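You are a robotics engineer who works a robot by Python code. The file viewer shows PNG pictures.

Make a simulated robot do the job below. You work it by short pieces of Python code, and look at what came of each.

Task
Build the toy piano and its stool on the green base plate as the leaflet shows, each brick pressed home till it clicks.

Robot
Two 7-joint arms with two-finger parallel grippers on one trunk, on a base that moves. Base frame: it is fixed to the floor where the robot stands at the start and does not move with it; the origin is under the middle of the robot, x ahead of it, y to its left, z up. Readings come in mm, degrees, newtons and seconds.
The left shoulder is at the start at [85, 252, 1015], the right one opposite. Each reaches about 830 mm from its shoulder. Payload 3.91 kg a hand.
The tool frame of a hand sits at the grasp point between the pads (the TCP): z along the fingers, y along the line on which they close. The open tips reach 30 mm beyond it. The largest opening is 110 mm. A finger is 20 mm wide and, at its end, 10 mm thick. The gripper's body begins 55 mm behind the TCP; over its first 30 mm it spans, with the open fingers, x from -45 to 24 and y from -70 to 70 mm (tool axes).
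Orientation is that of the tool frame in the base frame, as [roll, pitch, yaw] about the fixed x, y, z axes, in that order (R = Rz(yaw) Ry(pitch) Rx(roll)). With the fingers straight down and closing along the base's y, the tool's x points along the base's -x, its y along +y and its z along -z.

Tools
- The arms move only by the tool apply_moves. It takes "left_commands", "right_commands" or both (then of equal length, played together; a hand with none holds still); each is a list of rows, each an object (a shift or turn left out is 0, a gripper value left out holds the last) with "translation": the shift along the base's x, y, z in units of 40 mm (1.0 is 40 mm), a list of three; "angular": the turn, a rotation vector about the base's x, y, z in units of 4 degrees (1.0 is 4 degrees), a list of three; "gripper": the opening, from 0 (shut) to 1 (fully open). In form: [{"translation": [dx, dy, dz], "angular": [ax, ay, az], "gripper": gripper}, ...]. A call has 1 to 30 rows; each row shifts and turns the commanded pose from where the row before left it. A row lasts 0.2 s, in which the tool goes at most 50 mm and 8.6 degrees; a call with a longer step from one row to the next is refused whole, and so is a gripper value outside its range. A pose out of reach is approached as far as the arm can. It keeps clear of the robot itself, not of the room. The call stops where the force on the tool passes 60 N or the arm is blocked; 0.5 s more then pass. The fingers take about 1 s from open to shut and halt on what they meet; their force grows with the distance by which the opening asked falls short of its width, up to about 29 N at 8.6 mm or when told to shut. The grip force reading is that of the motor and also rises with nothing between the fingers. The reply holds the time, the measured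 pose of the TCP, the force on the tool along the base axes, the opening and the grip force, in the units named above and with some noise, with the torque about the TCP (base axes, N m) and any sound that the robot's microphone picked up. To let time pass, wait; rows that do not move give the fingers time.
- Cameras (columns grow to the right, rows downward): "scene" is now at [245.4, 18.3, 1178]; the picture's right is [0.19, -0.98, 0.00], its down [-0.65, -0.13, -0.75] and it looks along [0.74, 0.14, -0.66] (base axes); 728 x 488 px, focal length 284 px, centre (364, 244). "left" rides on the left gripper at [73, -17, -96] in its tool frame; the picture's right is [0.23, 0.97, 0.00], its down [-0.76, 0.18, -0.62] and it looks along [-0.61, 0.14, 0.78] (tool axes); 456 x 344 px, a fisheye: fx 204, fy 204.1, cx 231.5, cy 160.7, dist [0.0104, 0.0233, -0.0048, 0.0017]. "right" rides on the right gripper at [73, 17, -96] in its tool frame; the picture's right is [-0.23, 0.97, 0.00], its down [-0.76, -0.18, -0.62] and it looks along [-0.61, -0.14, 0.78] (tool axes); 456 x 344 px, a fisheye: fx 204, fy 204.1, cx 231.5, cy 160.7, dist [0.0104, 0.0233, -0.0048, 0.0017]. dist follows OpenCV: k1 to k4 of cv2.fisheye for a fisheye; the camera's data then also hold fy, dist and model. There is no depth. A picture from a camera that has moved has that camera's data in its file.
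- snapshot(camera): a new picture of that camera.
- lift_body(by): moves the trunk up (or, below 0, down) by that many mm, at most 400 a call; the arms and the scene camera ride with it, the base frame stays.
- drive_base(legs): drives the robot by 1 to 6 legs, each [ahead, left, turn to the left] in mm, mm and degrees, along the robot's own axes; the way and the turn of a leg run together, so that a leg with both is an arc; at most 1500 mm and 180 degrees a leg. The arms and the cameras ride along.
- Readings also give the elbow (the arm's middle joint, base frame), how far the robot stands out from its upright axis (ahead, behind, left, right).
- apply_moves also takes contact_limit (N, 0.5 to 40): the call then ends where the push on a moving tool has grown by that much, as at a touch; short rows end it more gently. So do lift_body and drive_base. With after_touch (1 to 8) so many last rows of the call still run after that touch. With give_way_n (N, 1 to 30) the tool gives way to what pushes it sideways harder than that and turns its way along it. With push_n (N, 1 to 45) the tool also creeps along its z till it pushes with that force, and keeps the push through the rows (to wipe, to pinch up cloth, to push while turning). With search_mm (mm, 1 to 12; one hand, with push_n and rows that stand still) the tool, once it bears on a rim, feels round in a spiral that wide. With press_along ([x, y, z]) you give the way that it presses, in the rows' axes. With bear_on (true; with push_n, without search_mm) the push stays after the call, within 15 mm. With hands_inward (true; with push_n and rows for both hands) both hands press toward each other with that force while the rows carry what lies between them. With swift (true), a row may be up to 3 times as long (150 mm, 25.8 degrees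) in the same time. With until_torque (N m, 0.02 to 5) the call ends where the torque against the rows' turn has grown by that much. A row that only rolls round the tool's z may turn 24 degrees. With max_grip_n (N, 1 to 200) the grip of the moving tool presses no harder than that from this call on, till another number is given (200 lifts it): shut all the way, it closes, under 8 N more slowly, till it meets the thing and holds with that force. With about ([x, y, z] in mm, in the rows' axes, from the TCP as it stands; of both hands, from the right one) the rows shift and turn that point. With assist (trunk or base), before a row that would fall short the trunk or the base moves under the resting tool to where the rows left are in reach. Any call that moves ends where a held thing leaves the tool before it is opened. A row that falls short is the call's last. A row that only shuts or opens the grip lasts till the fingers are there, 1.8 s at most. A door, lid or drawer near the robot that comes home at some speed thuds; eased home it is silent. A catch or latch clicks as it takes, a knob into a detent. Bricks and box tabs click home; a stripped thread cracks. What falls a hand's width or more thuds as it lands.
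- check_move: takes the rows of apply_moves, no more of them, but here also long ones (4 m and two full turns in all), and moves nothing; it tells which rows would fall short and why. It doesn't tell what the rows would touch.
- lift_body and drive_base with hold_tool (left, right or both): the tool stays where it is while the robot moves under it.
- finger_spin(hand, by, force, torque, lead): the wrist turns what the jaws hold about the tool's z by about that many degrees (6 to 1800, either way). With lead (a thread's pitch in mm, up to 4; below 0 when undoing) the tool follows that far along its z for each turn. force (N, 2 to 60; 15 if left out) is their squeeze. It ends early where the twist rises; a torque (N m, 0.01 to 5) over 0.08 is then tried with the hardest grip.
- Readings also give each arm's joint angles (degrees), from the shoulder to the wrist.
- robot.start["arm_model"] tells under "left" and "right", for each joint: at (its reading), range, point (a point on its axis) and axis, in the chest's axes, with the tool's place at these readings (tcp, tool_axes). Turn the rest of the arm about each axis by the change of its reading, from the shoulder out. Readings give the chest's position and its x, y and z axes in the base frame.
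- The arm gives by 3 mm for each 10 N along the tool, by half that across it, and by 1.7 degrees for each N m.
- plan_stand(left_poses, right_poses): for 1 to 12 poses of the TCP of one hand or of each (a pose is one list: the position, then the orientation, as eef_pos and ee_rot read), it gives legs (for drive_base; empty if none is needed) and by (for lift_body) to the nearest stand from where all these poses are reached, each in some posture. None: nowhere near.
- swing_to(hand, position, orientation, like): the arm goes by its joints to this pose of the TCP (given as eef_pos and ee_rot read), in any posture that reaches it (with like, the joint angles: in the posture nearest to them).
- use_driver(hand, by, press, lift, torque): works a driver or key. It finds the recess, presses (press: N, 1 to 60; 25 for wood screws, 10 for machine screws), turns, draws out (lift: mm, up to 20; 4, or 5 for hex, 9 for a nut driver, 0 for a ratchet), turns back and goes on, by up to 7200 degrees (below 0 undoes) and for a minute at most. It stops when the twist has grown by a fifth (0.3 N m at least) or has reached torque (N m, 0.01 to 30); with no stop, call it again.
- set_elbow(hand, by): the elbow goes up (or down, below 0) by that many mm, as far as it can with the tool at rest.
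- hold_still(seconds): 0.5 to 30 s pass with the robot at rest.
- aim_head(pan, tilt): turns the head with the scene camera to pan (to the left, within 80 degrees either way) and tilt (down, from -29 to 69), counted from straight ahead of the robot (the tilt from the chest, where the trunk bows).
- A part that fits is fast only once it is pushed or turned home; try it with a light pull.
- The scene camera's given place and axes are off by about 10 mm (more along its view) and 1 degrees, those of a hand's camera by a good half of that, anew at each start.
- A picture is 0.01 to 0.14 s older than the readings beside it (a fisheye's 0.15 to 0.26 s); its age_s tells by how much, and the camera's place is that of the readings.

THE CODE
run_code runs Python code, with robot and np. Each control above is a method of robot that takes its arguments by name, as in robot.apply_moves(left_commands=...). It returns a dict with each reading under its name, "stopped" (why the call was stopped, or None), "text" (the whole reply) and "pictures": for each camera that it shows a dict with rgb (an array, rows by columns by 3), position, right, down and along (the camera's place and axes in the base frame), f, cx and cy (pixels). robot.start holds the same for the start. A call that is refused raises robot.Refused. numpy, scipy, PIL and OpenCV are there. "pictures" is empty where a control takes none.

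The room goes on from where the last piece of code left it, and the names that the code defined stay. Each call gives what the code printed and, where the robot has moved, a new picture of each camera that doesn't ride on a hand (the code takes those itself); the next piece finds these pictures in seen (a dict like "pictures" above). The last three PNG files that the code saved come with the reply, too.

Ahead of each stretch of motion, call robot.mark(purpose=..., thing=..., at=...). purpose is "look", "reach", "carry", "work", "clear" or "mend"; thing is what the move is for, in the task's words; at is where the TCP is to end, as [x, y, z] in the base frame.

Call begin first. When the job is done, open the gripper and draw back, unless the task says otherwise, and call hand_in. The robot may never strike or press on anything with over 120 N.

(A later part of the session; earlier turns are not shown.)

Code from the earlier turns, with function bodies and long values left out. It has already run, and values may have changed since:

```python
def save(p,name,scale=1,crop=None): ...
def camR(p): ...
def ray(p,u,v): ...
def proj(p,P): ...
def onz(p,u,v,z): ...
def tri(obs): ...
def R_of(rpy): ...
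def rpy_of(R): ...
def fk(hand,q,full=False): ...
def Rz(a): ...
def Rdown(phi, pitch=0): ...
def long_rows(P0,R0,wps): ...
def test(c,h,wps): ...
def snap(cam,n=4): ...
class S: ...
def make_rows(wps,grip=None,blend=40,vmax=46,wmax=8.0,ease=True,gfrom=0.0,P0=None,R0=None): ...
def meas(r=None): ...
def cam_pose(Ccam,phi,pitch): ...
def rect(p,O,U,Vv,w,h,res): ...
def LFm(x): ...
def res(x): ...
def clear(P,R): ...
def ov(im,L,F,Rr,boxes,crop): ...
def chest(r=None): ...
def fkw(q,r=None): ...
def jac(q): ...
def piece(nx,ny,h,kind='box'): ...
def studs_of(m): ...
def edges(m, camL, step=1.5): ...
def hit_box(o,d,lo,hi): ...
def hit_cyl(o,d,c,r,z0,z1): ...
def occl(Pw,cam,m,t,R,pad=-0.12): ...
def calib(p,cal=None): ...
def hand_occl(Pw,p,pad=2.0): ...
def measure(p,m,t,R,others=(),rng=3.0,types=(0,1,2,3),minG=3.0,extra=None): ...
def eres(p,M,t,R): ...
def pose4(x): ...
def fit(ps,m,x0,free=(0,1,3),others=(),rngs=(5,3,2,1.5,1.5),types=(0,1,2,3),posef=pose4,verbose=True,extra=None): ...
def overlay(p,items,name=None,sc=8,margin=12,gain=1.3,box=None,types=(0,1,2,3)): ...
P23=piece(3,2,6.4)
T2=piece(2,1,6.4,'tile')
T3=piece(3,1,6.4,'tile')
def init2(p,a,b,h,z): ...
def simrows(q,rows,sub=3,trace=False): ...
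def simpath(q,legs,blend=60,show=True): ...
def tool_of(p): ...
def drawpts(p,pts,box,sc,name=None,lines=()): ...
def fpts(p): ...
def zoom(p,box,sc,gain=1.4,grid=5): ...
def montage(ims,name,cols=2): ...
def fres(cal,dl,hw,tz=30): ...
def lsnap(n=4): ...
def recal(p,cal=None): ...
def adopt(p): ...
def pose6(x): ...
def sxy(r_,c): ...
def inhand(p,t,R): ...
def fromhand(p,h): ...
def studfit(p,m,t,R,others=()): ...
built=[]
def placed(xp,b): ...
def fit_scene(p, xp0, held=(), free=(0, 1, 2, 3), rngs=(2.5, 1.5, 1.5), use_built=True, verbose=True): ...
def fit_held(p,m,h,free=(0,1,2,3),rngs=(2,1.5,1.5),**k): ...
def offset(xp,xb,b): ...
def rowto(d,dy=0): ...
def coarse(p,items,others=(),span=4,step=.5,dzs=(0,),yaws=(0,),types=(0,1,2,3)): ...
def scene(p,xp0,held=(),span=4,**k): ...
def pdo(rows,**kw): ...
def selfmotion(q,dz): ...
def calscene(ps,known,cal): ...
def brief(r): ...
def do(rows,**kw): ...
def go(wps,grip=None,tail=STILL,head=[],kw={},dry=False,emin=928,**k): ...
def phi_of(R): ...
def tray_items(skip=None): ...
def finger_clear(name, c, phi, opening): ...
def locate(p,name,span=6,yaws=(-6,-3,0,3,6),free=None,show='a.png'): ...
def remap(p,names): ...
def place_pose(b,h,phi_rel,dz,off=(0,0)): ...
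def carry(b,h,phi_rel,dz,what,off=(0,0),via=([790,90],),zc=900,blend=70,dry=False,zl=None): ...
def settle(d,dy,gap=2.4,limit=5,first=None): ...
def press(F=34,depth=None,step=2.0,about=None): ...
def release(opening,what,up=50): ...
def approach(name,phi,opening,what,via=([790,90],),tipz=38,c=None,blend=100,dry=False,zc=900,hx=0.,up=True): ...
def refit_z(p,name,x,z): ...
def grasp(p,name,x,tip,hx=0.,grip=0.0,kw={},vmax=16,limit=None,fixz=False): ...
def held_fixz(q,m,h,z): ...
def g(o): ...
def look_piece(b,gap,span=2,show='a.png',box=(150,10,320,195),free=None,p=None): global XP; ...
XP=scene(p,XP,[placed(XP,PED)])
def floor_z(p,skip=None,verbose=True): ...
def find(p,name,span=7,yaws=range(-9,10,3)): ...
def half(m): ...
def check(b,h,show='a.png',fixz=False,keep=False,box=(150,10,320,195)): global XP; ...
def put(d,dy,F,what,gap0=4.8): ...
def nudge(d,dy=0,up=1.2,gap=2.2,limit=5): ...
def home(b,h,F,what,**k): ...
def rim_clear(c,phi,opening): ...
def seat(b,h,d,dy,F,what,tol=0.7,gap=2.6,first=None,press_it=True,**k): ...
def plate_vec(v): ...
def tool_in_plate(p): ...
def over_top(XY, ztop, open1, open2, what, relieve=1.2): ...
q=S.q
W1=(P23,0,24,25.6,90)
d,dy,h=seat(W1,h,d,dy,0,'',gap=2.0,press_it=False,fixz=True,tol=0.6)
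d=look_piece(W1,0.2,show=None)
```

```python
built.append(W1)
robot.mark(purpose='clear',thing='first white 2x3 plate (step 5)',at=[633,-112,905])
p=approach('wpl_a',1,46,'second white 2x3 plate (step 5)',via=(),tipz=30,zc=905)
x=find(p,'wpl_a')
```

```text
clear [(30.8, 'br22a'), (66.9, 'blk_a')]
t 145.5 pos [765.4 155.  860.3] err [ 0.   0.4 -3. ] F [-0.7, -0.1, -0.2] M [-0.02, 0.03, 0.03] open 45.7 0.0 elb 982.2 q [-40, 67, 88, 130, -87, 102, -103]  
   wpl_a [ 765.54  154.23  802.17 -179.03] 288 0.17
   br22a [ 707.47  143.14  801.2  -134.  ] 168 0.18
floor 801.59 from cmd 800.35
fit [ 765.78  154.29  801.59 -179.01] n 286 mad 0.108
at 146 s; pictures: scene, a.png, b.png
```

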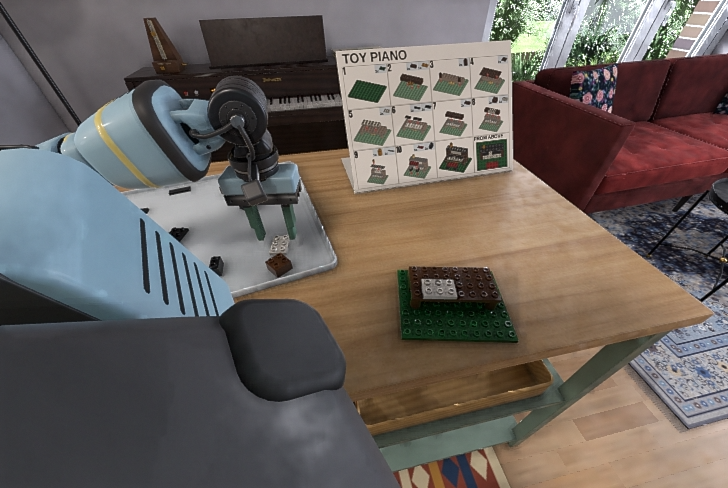

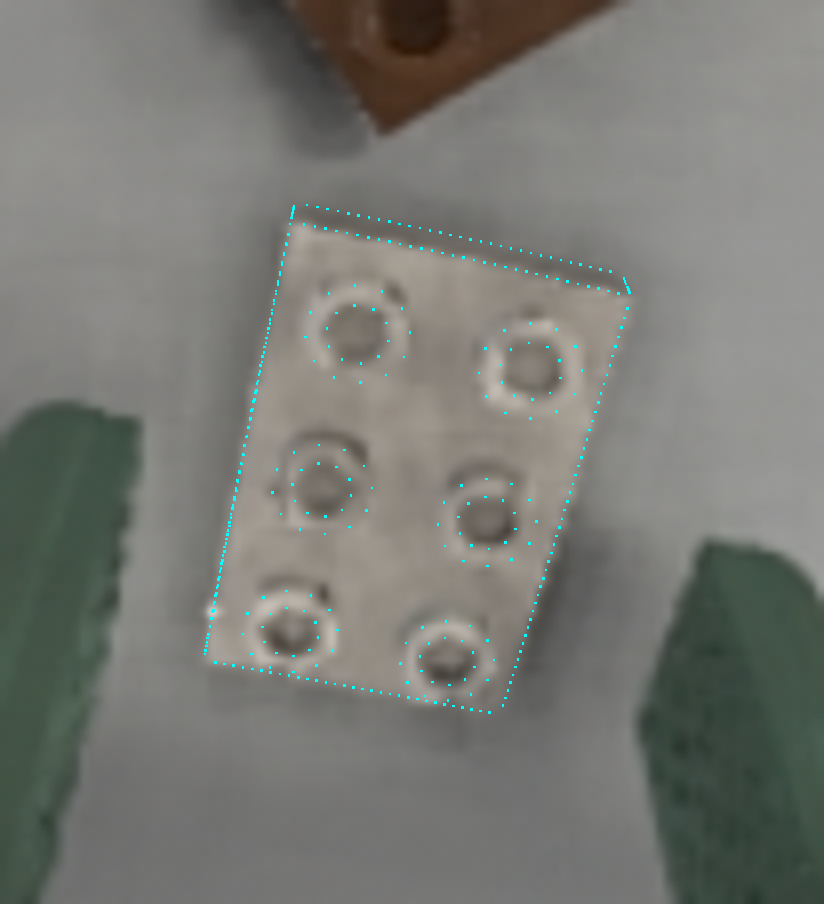

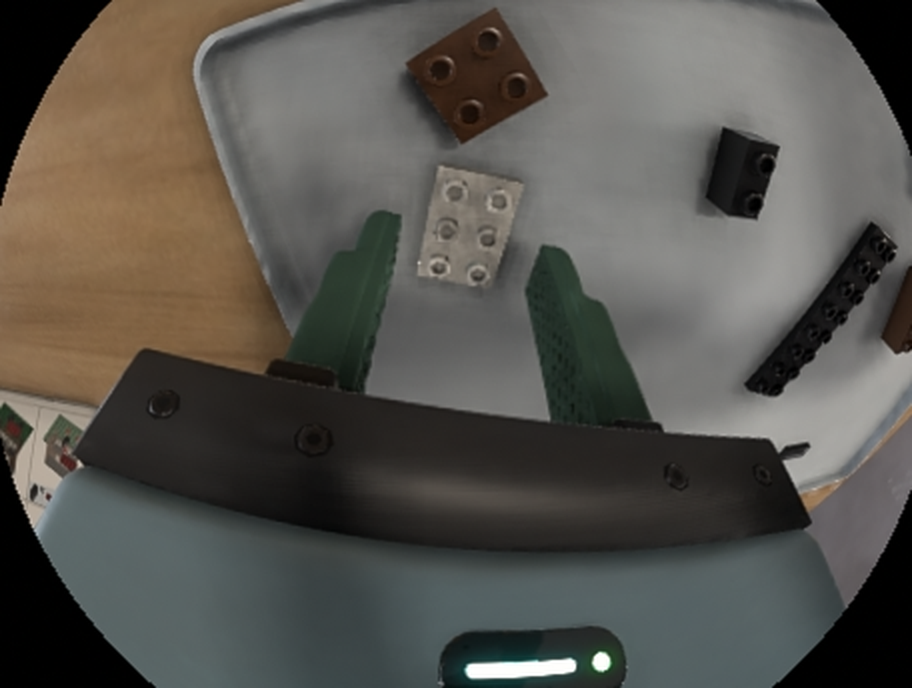

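```python
h=grasp(p,'wpl_a',x,tip=3.2,limit=5,vmax=11)
q=S.q; zf=floor_z(q); print('tips above floor',q['P'][2]-30-zf)
hz=0.5*(h[0][2]+0.8)+0.5*(q['P'][2]-zf); h=held_fixz(q,P23,h,hz)
W2=(P23,0,-24,25.6,90)
XPN=np.array([632.4,-135.4,801.2,-3.2])
carry(W2,h,90,8.0,'second white 2x3 plate (step 5)',via=(),zc=905,off=(0,-2.5))
d,dy,h=check(W2,h,fixz=True,box=(150,0,350,195))
```

```text
grasp d [  1.83   0.97 -24.26] dyaw 0.5
t 147.1 pos [767.2 156.5 837.1] err [-0.03  0.93 -1.94] F [0.5, -0.1, -0.4] M [0.01, -0.01, -0.01] open 45.7 0.1 elb 980.9 q [-41, 66, 84, 130, -90, 99, -103]  
t 148.1 pos [767.2 156.6 837. ] err [-0.03  1.03 -2.04] F [0.5, -0.2, -0.3] M [-0.03, 0.03, -0.02] open 31.1 29.0 elb 980.9 q [-41, 66, 84, 130, -90, 99, -103]  
held [ 765.59  154.88  804.03 -178.76] in hand [-0.16  0.02 32.18] yaw 0.19
   br22a [ 707.48  143.59  803.09 -134.03] 154 0.21
floor 802.49 from cmd 801.77
tips above floor 3.7166995299933205
held [ 766.1   155.04  802.86 -178.66] in hand [-0.67  0.17 33.35] yaw 0.29
t 151.6 pos [ 630.2 -162.7  872.7] err [-0.85 -0.16 -1.85] F [0.5, 0.1, 0.1] M [0.0, -0.02, 0.0] open 31.1 28.9 elb 1057.1 q [-44, 130, 85, 113, -82, 90, 28]  
held [ 629.06 -162.71  838.1   -93.26] in hand [-0.78  0.15 33.35] yaw 0.28
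plate [ 629.81 -136.89  799.11   -3.06] n 1132 mad 0.135
to go [-0.53  1.85 -6.98] yaw 0.2
at 152 s; pictures: scene, a.png
```

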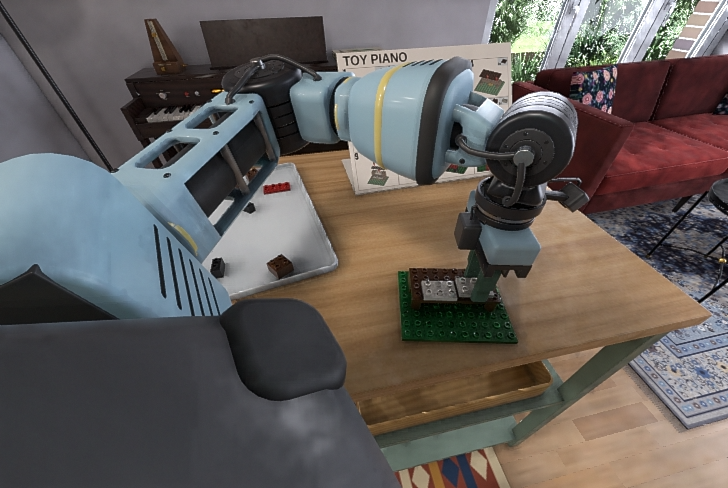

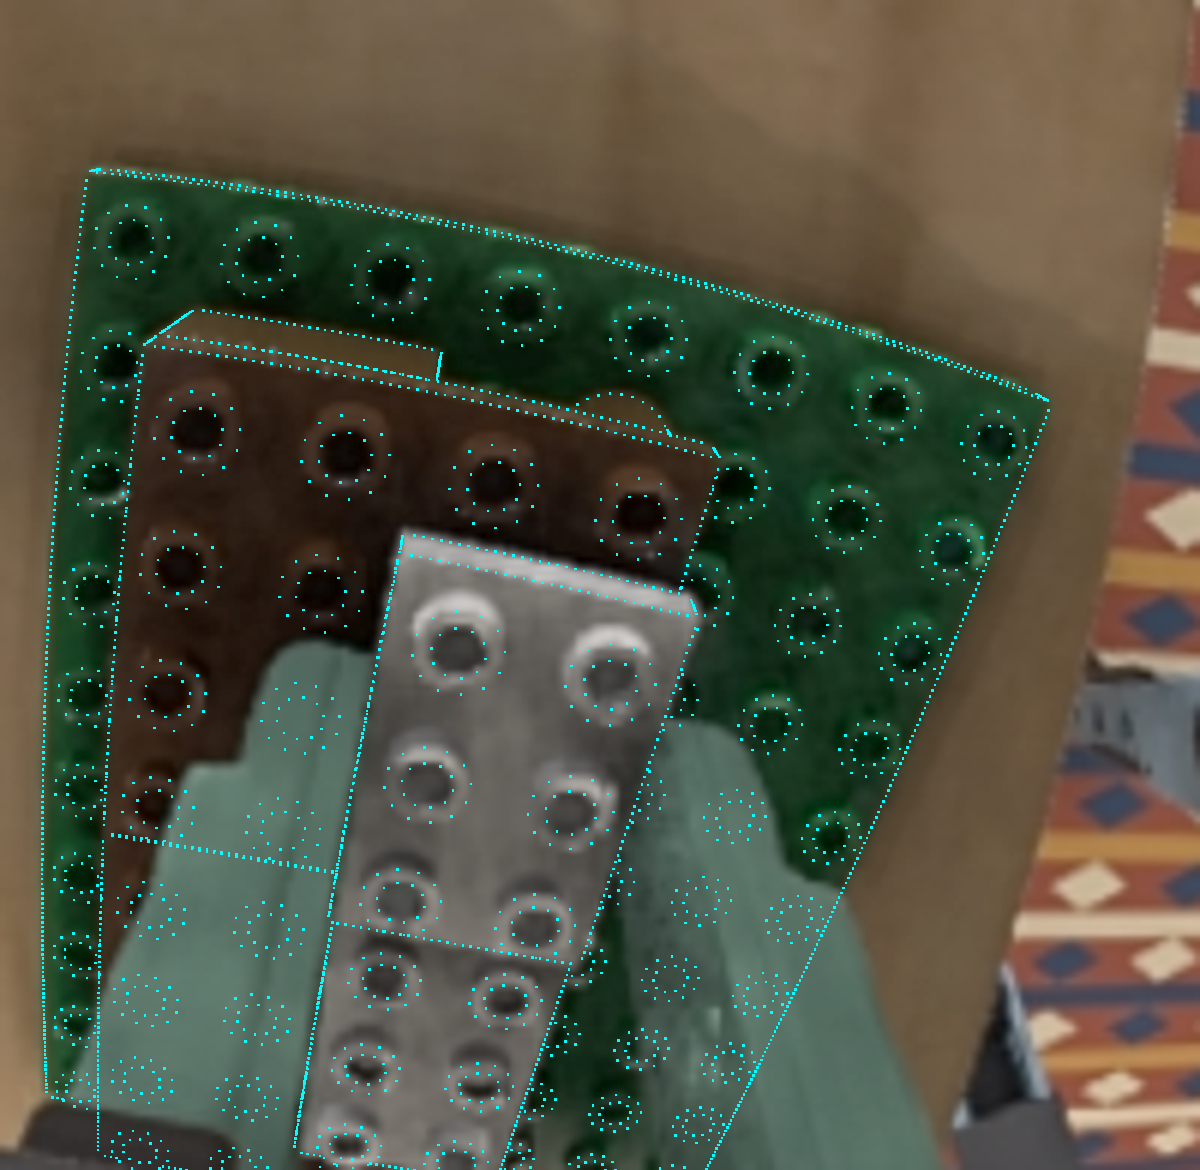

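```python
d,dy,h=seat(W2,h,d,dy,24,'second white 2x3 plate (step 5)',first=1.0,fixz=True,tol=0.6)
print(tool_in_plate(S.q)); fit_held(S.q,P23,h)
```

```text
t 153.0 pos [ 630.  -160.6  869.5] err [-0.52  0.09 -0.66] F [-0.6, -0.3, 1.1] M [0.0, 0.0, 0.02] open 31.1 29.3 elb 1056.0 q [-44, 130, 85, 114, -82, 90, 28]  
held [ 629.52 -160.8   834.08  -93.3 ] in hand [-0.79  0.14 33.35] yaw 0.26
plate [ 630.29 -136.69  798.79   -3.12] n 1153 mad 0.129
to go [-0.53  0.14 -3.29] yaw 0.19
t 155.2 pos [ 628.7 -161.1  865.1] err [-1.82 -0.41  0.  ] F [1.5, 0.3, 4.5] M [-0.08, -0.18, 0.02] open 31.1 28.6 elb 1052.0 q [-44, 130, 85, 114, -83, 90, 29]  STOP stopped in row 9 (left hand): the force on the tool changed by as much as was asked; the c
held [ 628.8  -161.37  832.42  -92.84] in hand [-0.77  0.23 33.35] yaw 0.44
plate [ 630.22 -137.65  799.94   -3.  ] n 1139 mad 0.14
to go [ 0.16 -0.25 -0.48] yaw -0.16
[ -0.25 -24.49  29.43]
held [ 628.87 -161.7   833.19  -93.03] in hand [-0.45  0.13 32.58] yaw 0.25
at 155 s; pictures: scene
```

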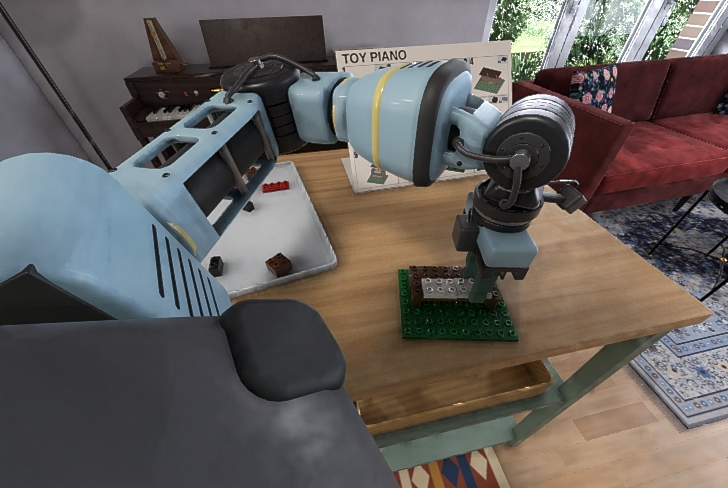

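```python
over_top((0.5,-24),25.6+10.8+0.8,38,7,'second white 2x3 plate (step 5)',relieve=1.5)
r=press(25,depth=25,step=1.8)
d=look_piece(W2,0.2,box=(150,20,350,195))
```

```text
tips at [ -0.25 -24.49  29.43] move [0.78 0.45 0.  ] 10.96669686637852
t 157.9 pos [ 629.8 -160.6  879.2] err [-1.5  -0.36  1.63] F [-0.7, 1.0, -1.1] M [-0.01, 0.0, 0.0] open 7.4 0.0 elb 1057.9 q [-42, 130, 85, 113, -81, 91, 28]  
t 160.7 pos [ 630.5 -161.5  871.9] err [-0.8  -1.26  0.  ] F [0.1, -0.7, 3.6] M [-0.01, -0.01, 0.01] open 7.4 0.1 elb 1060.4 q [-42, 130, 84, 114, -82, 90, 29] HEARD click STOP stopped in row 11 (left hand): the force on the tool changed by as much as was asked; the 
plate [ 631.88 -136.09  799.13   -3.19] n 1223 mad 0.138
to go [-0.12  0.53 -1.59] yaw 0.31
gap if centred 0.75
tips over plate top 36.07 tool in plate [ -0.77 -25.24]
at 161 s; pictures: scene, a.png
```

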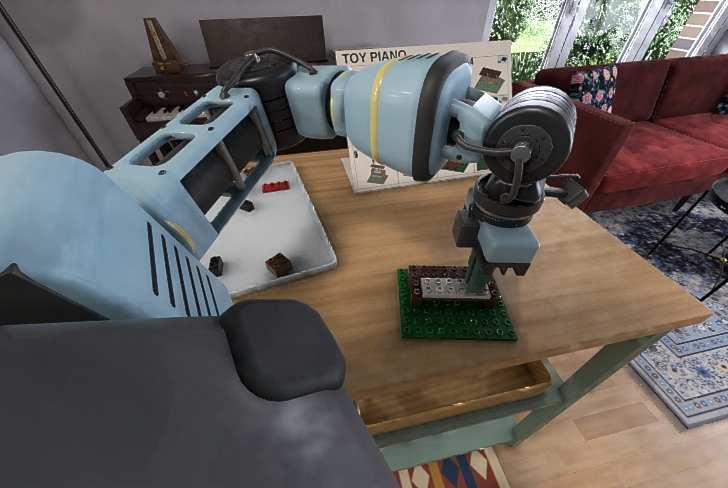

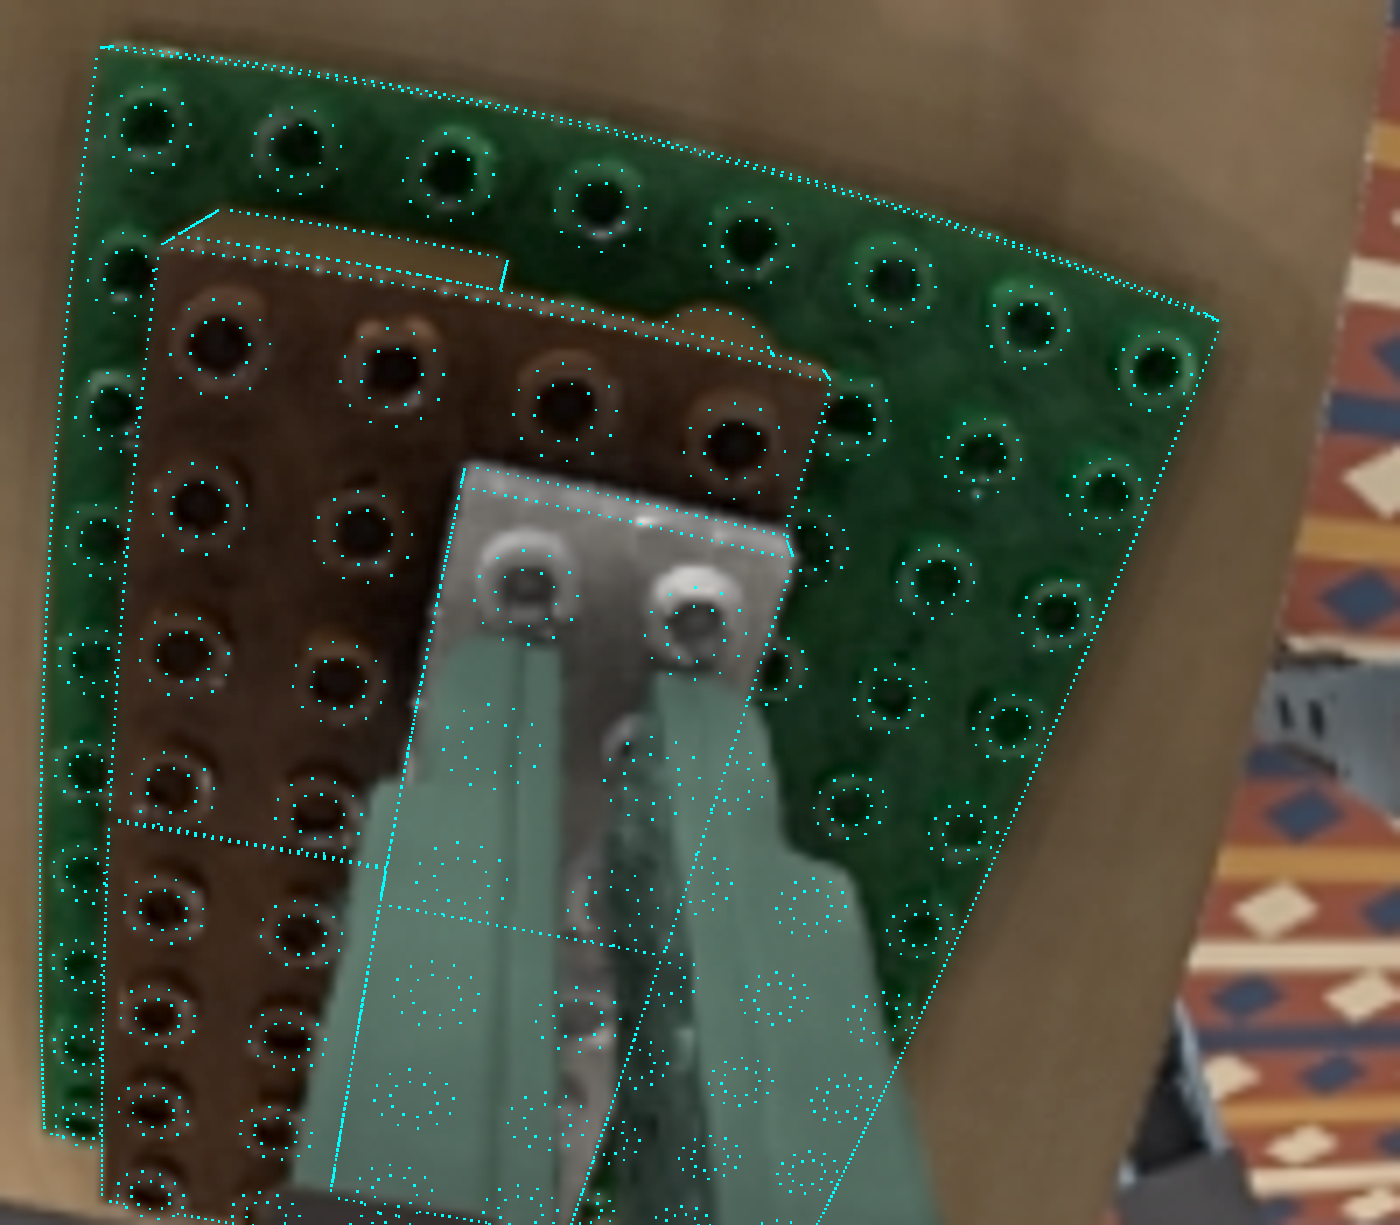

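```python
built.append(W2)
robot.mark(purpose='clear',thing='second white 2x3 plate (step 5)',at=[631,-160,905])
p=approach('tile2',102.3,30,'black 1x2 tile (step 6)',via=([790,100],),tipz=25,zc=905)
x=find(p,'tile2')
fit([p],T2,x,free=range(4),rngs=(1.5,1.5))
```

```text
clear [(48.0, 'tile3'), (97.9, 'lid')]
t 164.9 pos [887.7 490.5 857.2] err [-0.85  1.15 -1.1 ] F [0.5, 0.0, 0.1] M [-0.04, 0.04, 0.01] open 29.7 0.1 elb 987.2 q [-48, 50, 98, 78, -97, 102, -72]  
   br24a [720.77 463.66 800.6   31.82] 342 0.21
   lid [763.22 374.59 802.32 175.62] 508 0.33
floor 801.53 from cmd 802.65
fit [888.79 491.8  801.53 102.61] n 99 mad 0.193
fit [888.3  492.87 799.23 102.41] n 99 mad 0.15
at 165 s; pictures: scene, a.png, b.png
```

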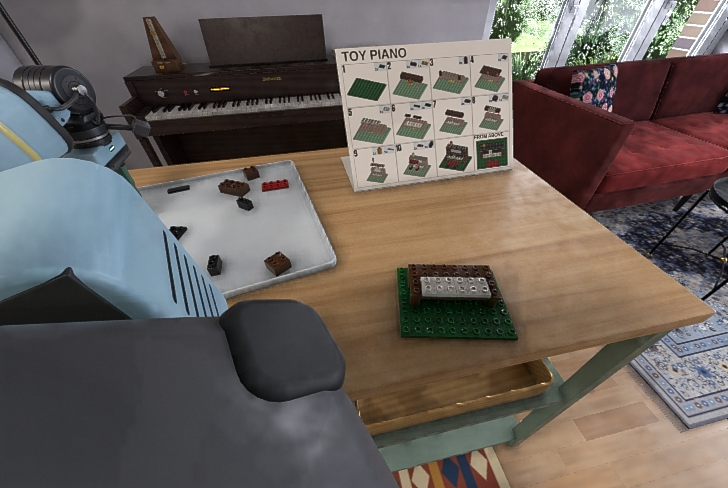

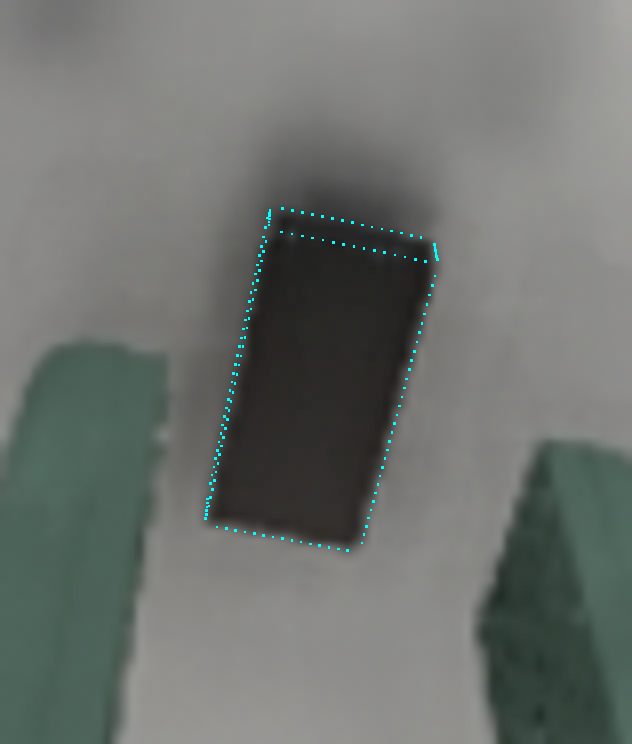

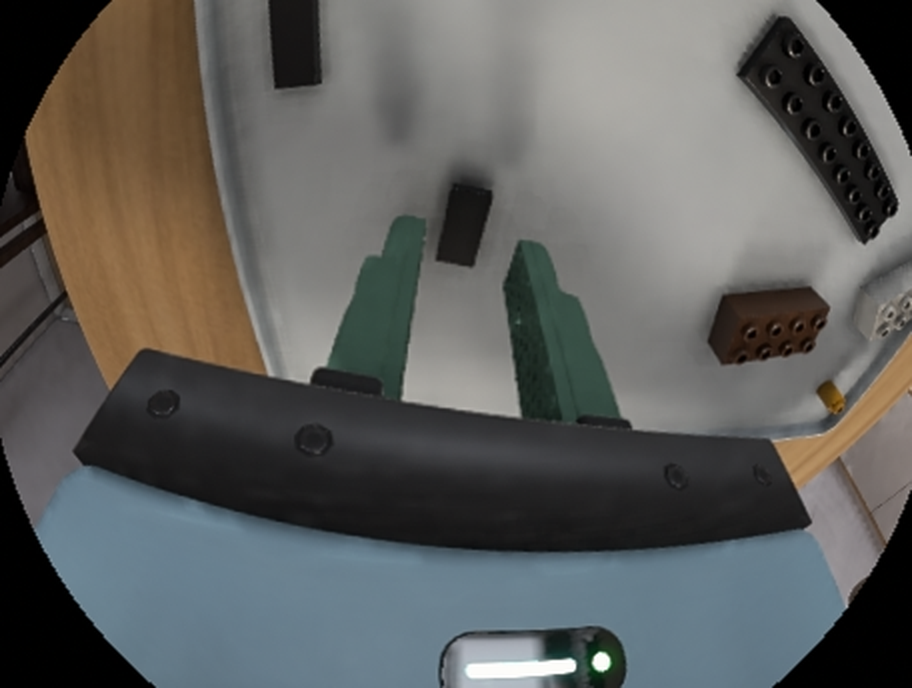

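```python
h=grasp(p,'tile2',x,tip=2.6,limit=5,vmax=11,fixz=True)
q=S.q; zf=floor_z(q); print('tips above floor',q['P'][2]-30-zf); fit_held(q,T2,h)
hz=q['P'][2]-zf; h=held_fixz(q,T2,h,hz); overlay(q,[(T2,*fromhand(q,h))],'b.png',sc=10,margin=18)
TL2=(T2,8,32,32.0,90)
XPN=np.array([632.0,-135.7,801.5,-3.1])
carry(TL2,h,90,8.5,'black 1x2 tile (step 6)',via=([790,100],),zc=908)
d,dy,h2=check(TL2,h,fixz=True,box=(150,0,350,195))
```

```text
grasp d [  0.94   0.46 -22.22] dyaw 0.8
t 166.4 pos [888.4 490.1 836.1] err [-1.08  0.29  0.02] F [0.4, -0.2, 0.2] M [-0.01, -0.01, -0.01] open 29.7 0.1 elb 980.6 q [-46, 50, 94, 78, -97, 99, -71]  
t 167.3 pos [888.4 490.1 836.1] err [-1.08  0.29  0.02] F [0.6, -0.6, 0.8] M [0.01, -0.02, 0.01] open 14.9 28.8 elb 980.6 q [-46, 50, 94, 78, -97, 99, -71]  
held [888.46 489.96 802.35 103.12] in hand [-1.18  0.   32.6 ] yaw 0.48
   br24a [720.93 461.51 802.71  31.61] 340 0.22
   lid [759.62 372.02 802.98 175.59] 353 0.12
floor 802.97 from cmd 803.48
tips above floor 1.9850345145702022
held [888.5  490.31 801.64 102.21] in hand [-1.52 -0.11 33.31] yaw -0.43
held [888.79 489.72 802.97 102.43] in hand [-0.87 -0.26 31.99] yaw -0.2
t 171.4 pos [ 639.1 -105.   878.4] err [-2.31  0.03 -1.99] F [-0.8, 0.1, -0.1] M [0.03, -0.01, 0.03] open 14.9 29.0 elb 1047.2 q [-45, 120, 88, 122, -82, 93, 28]  
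held [ 640.69 -105.    846.43   86.43] in hand [-0.94 -0.23 31.99] yaw -0.29
plate [ 632.65 -136.43  799.05   -3.16] n 1254 mad 0.08
to go [ 1.72  0.08 -8.99] yaw 0.41
at 171 s; pictures: scene, b.png, a.png
```

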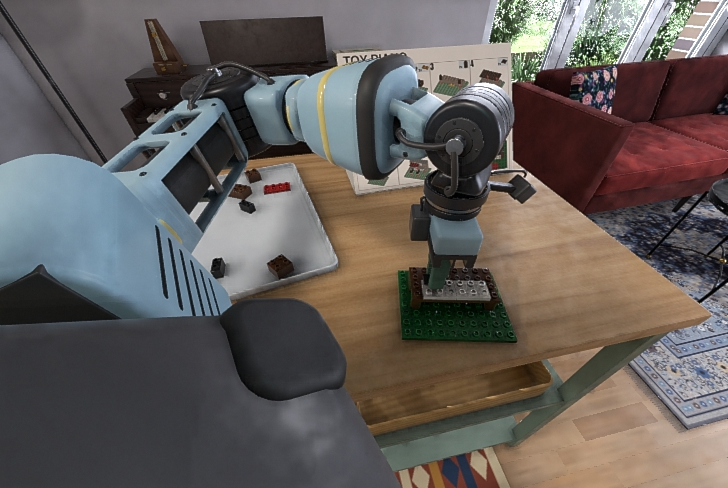

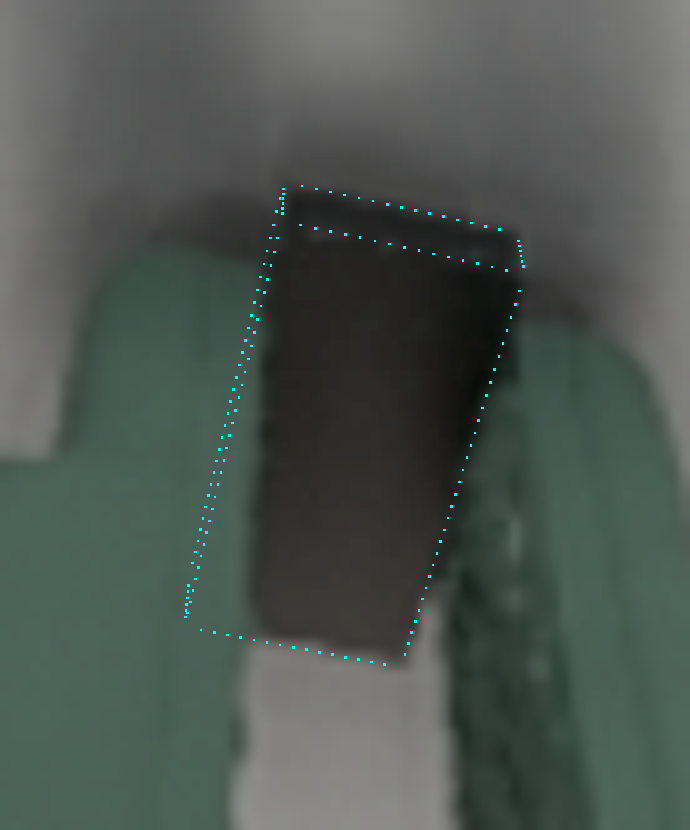

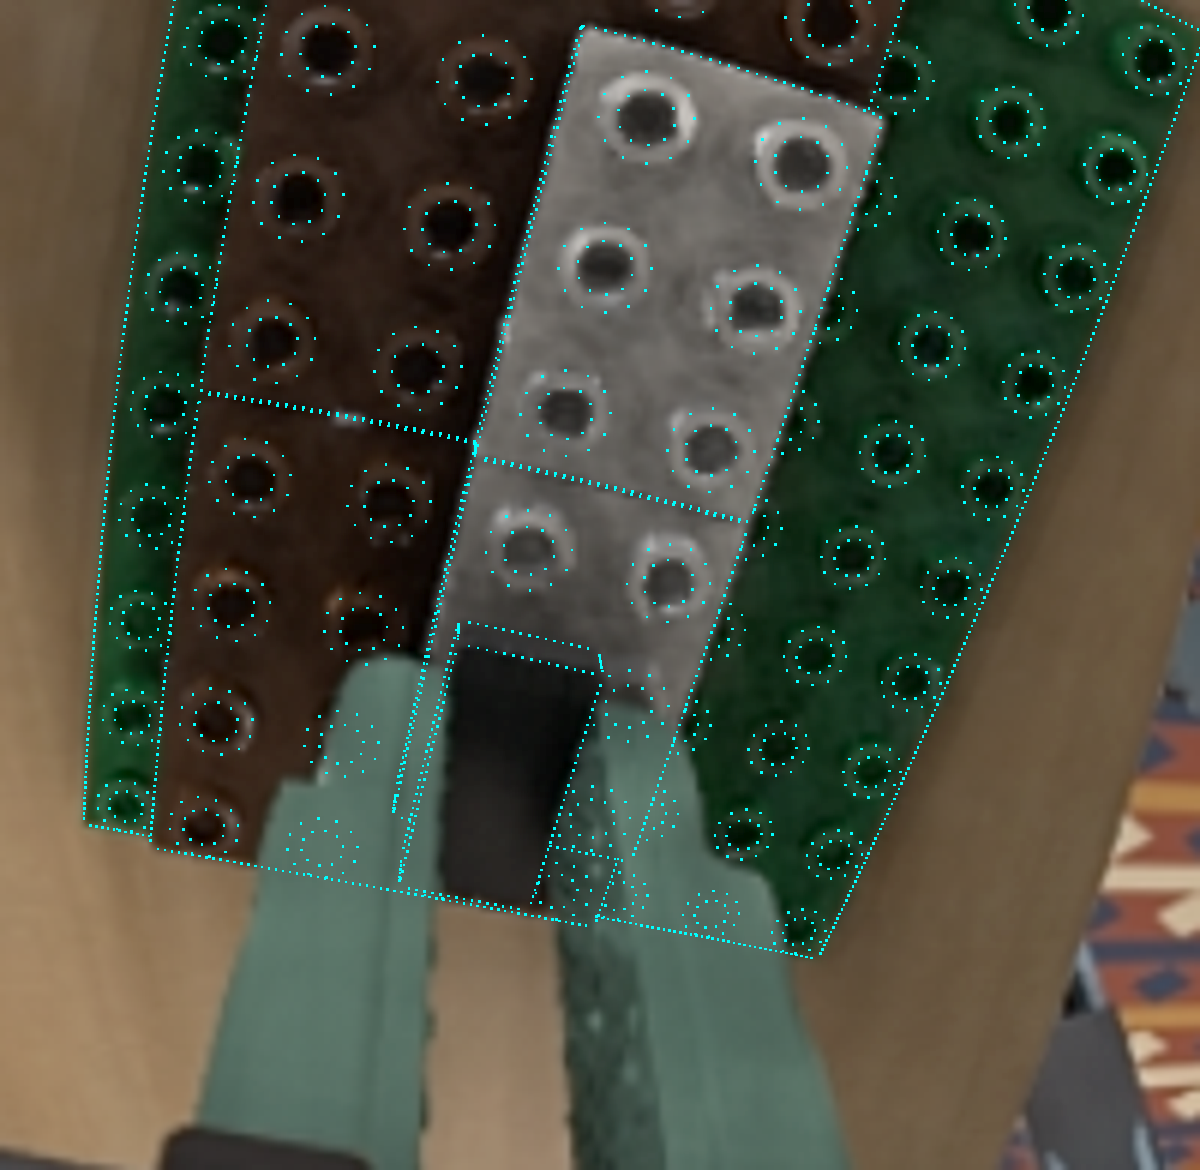

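```python
def canon(q,m,hx,hz,along):
    # piece centred between the pads; along=0: its long side runs along the view, 90: across
    t=q['P']+q['R']@np.array([hx,0.05,hz]); return inhand(q,t,Rz(phi_of(q['R'])+0.2+along))
q=S.q; h=canon(q,T2,-0.9,32.0,0); t,R=fromhand(q,h); d,dy=offset(XP,np.r_[t,rpy_of(R)[2]],TL2)
d,dy,h=seat(TL2,h,d,dy,0,'',gap=1.8,press_it=False,keep=True,tol=0.6)
if np.hypot(d[0],d[1])<0.7 and -d[2]<4.0:
    over_top((8,32),32+6.4+3.0,22,0,'black 1x2 tile (step 6)')
    d=look_piece(TL2,3.0,box=(170,60,320,195))
```

```text
to go [ 2.    0.11 -8.97] yaw -0.08
t 173.0 pos [ 642.9 -104.8  875.4] err [-0.51  0.13  2.19] F [1.1, 0.4, 2.2] M [0.01, 0.01, 0.0] open 14.9 29.1 elb 1044.5 q [-45, 120, 88, 122, -82, 93, 28]  
held [ 642.45 -103.46  841.8    88.21] in hand [-0.83  0.11 32.  ] yaw 1.39
plate [ 631.75 -135.44  799.97   -3.06] n 1263 mad 0.083
to go [-1.06 -0.52 -3.43] yaw -0.08
t 174.4 pos [ 642.3 -105.6  873.6] err [-0.05 -0.16  1.62] F [0.4, 0.3, 1.7] M [-0.02, 0.0, -0.01] open 14.9 28.9 elb 1045.0 q [-45, 120, 88, 122, -82, 93, 28]  
held [ 642.13 -104.56  840.02   88.95] in hand [-0.81  0.25 32.  ] yaw 2.33
plate [ 632.66 -136.86  799.1    -3.3 ] n 1243 mad 0.087
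to go [ 0.16 -0.89 -2.52] yaw -0.12
NOT PRESSED
at 174 s; pictures: scene
```

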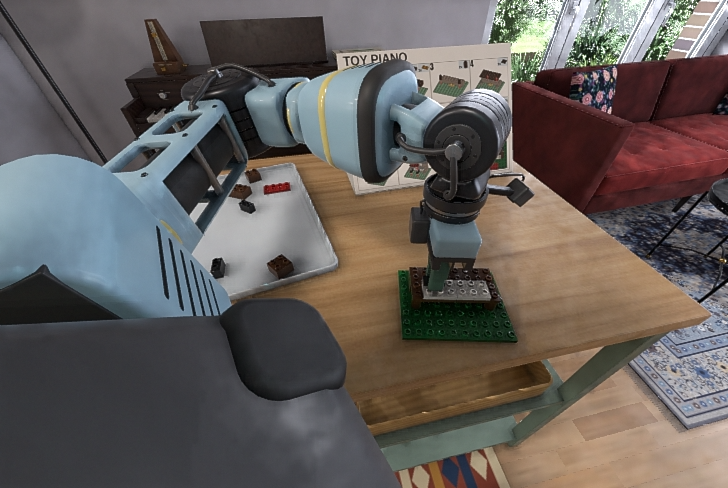

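```python
over_top((8,32),32+6.4+3.0,22,0,'black 1x2 tile (step 6)')
d=look_piece(TL2,3.0,box=(170,60,320,195))
```

```text
tips at [ 7.9  31.9  36.52] move [0.11 0.09 0.  ] 8.083480011657684
t 176.9 pos [ 642.2 -106.8  881.6] err [-0.26 -1.45  0.33] F [-0.7, -0.1, 0.2] M [0.02, -0.01, 0.02] open 0.0 22.5 elb 1050.3 q [-44, 120, 88, 122, -81, 93, 28]  
plate [ 632.55 -137.89  799.35   -3.18] n 1396 mad 0.086
to go [ -1.14   2.46 -10.05] yaw -0.49
gap if centred 4.19
tips over plate top 45.13 tool in plate [ 7.59 30.88]
at 177 s; pictures: scene, a.png
```

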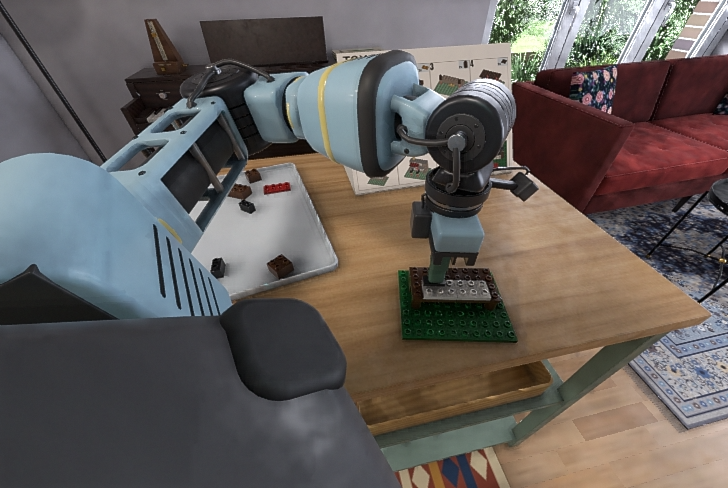

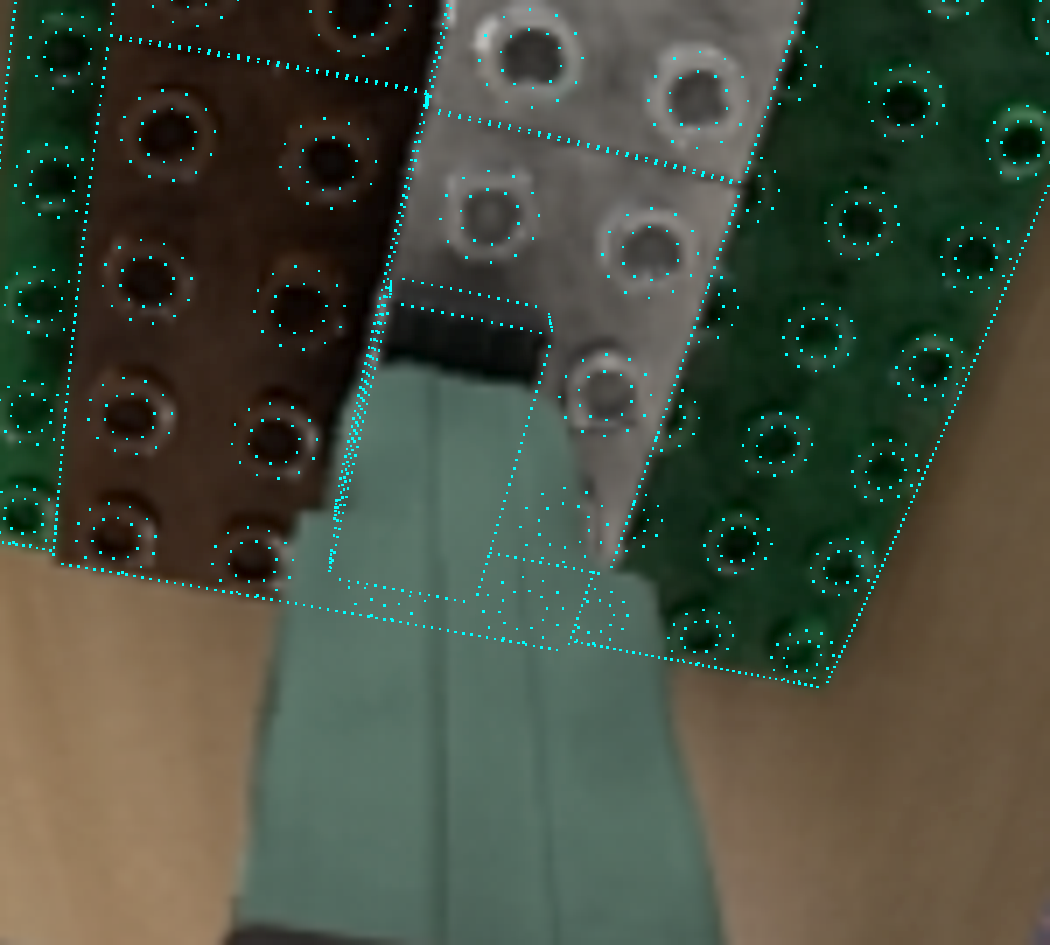

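```python
r=press(15,depth=20,step=1.8)
p=lsnap(4); S.q=p; XP=scene(p,XP,[placed(XP,TL2)]); print('tips',tool_in_plate(p))
```

```text
t 179.3 pos [ 642.1 -105.5  875.7] err [-0.36 -0.15  0.  ] F [1.5, -0.7, 2.5] M [-0.01, -0.04, 0.02] open 0.0 22.7 elb 1044.8 q [-45, 120, 88, 123, -82, 93, 28] HEARD click STOP stopped in row 9 (left hand): the force on the tool changed by as much as was asked; the c
plate [ 630.91 -137.13  799.73   -3.24] n 1381 mad 0.08
tips [ 8.8  31.01 37.84]
at 179 s; pictures: scene
```

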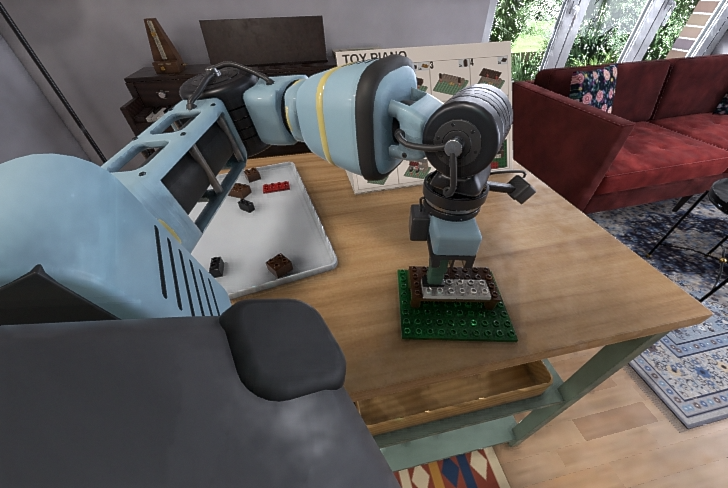

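```python
built.append(TL2)
robot.mark(purpose='clear',thing='black 1x2 tile (step 6)',at=[642,-105,908])
p=approach('tile3',111.8,26,'black 1x3 tile (step 6)',via=([810,110],),tipz=26,zc=908)
x=find(p,'tile3'); print(rim_clear(x,x[3],26))
```

```text
clear [(85.8, 'br24d'), (134.5, 'lid')]
t 183.3 pos [972.6 440.1 858.2] err [-0.15  0.4  -1.1 ] F [0.0, 0.6, 0.5] M [0.07, 0.04, -0.01] open 26.1 0.2 elb 995.5 q [-44, 68, 94, 60, -101, 101, -63]  
floor 802.4 from cmd 802.4
fit [972.42 440.38 802.4  112.94] n 122 mad 0.183
4.6
at 183 s; pictures: scene, a.png, b.png
```

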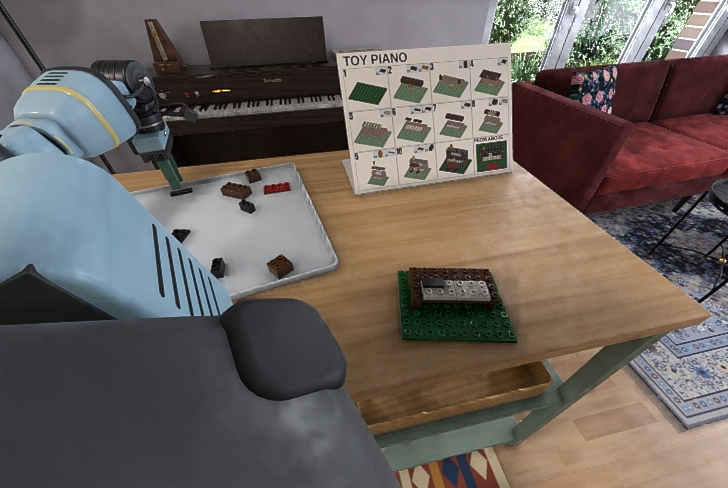

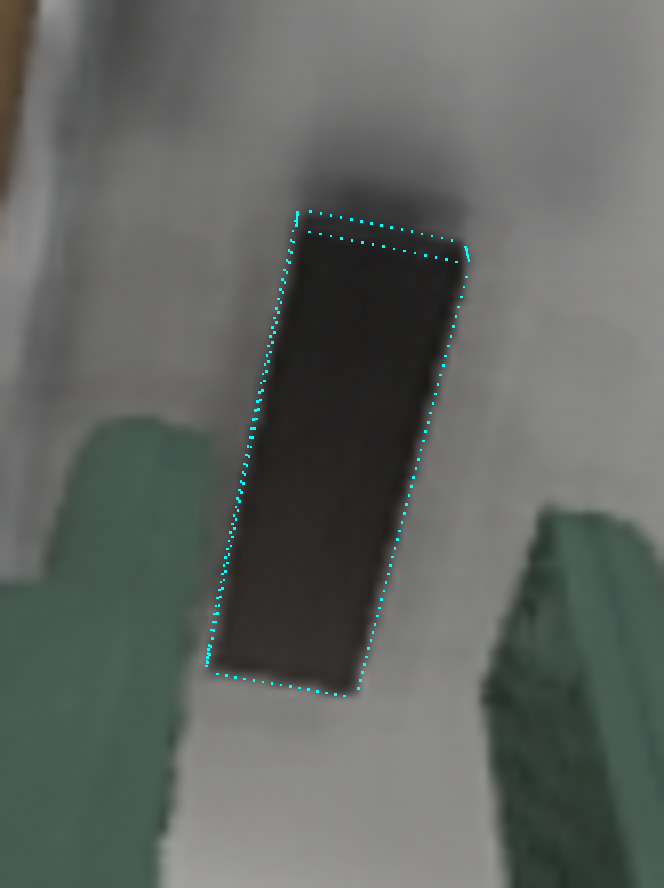

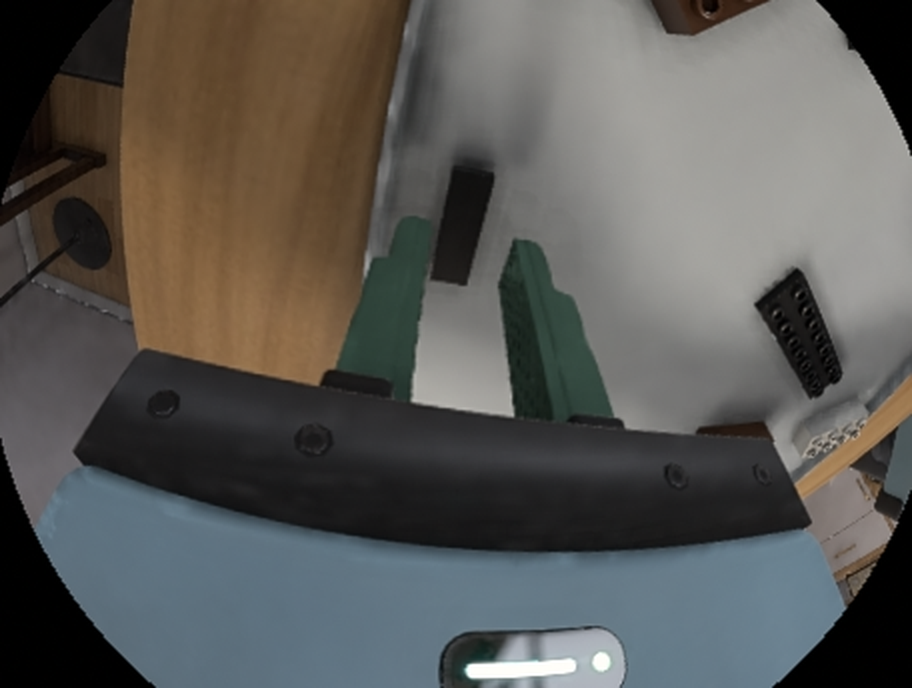

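```python
xf=fit([p],T3,x,free=range(4),rngs=(1.5,1.5))
xl_=locate(p,'lid',show=None)
zf=np.mean([802.4,xf[2]+1.8]); print(zf)
x=refit_z(p,'tile3',x,zf)
h=grasp(p,'tile3',x,tip=2.7,limit=5,vmax=11,fixz=True)
q=S.q; _,hf=fit_held(q,T3,h); zq=floor_z(q); print('tips above floor',q['P'][2]-30-zq)
hz=np.mean([hf[0][2]-1.1,q['P'][2]-zq,32.1]); h=held_fixz(q,T3,h,hz); h=canon(q,T3,h[0][0]-.3,hz,0); overlay(q,[(T3,*fromhand(q,h))],'b.png',sc=10,margin=18)
TL3=(T3,8,-24,32.0,90)
XPN=np.array([632.4,-135.8,801.0,-3.1])
carry(TL3,h,90,8.5,'black 1x3 tile (step 6)',via=([810,100],),zc=910)
d,dy,h2=check(TL3,h,keep=True,box=(150,0,350,195))
```

```text
fit [972.03 440.97 801.03 112.96] n 122 mad 0.161
fit [766.31 369.95 802.01 176.41] n 613 mad 0.125
802.6165112843063
fit [972.49 440.29 802.62 112.87] n 120 mad 0.18
grasp d [  1.31   1.92 -21.78] dyaw 1.08
t 184.7 pos [974.1 441.7 835.8] err [ 0.04  0.09 -1.72] F [0.6, 0.2, 0.3] M [0.0, -0.01, 0.0] open 26.1 0.1 elb 991.1 q [-42, 67, 90, 60, -100, 98, -62]  
t 185.7 pos [974.1 441.8 835.7] err [ 0.04  0.19 -1.82] F [0.2, 0.2, -0.9] M [0.03, -0.02, 0.01] open 15.0 28.9 elb 991.3 q [-42, 67, 90, 60, -100, 98, -62]  
held [972.44 440.95 802.49 113.09] in hand [-0.55  0.03 32.7 ] yaw 0.62
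held [972.41 440.98 802.41 113.09] in hand [-0.59  0.05 32.78] yaw 0.62
floor 802.27 from cmd 802.27
tips above floor 2.917222998433658
held [972.62 440.79 802.95 113.06] in hand [-0.33 -0.07 32.23] yaw 0.59
t 190.2 pos [ 638.7 -162.6  877.9] err [-0.41 -1.77 -2.23] F [-0.8, -0.6, -0.4] M [0.03, -0.01, 0.02] open 15.0 29.1 elb 1055.6 q [-44, 129, 87, 112, -82, 92, 27]  
held [ 638.11 -161.73  845.57   87.05] in hand [-0.43  0.05 32.23] yaw 0.59
plate [ 630.93 -136.29  799.38   -3.23] n 1235 mad 0.131
to go [-0.56  0.82 -7.79] yaw 0.11
at 190 s; pictures: scene, b.png, a.png
```

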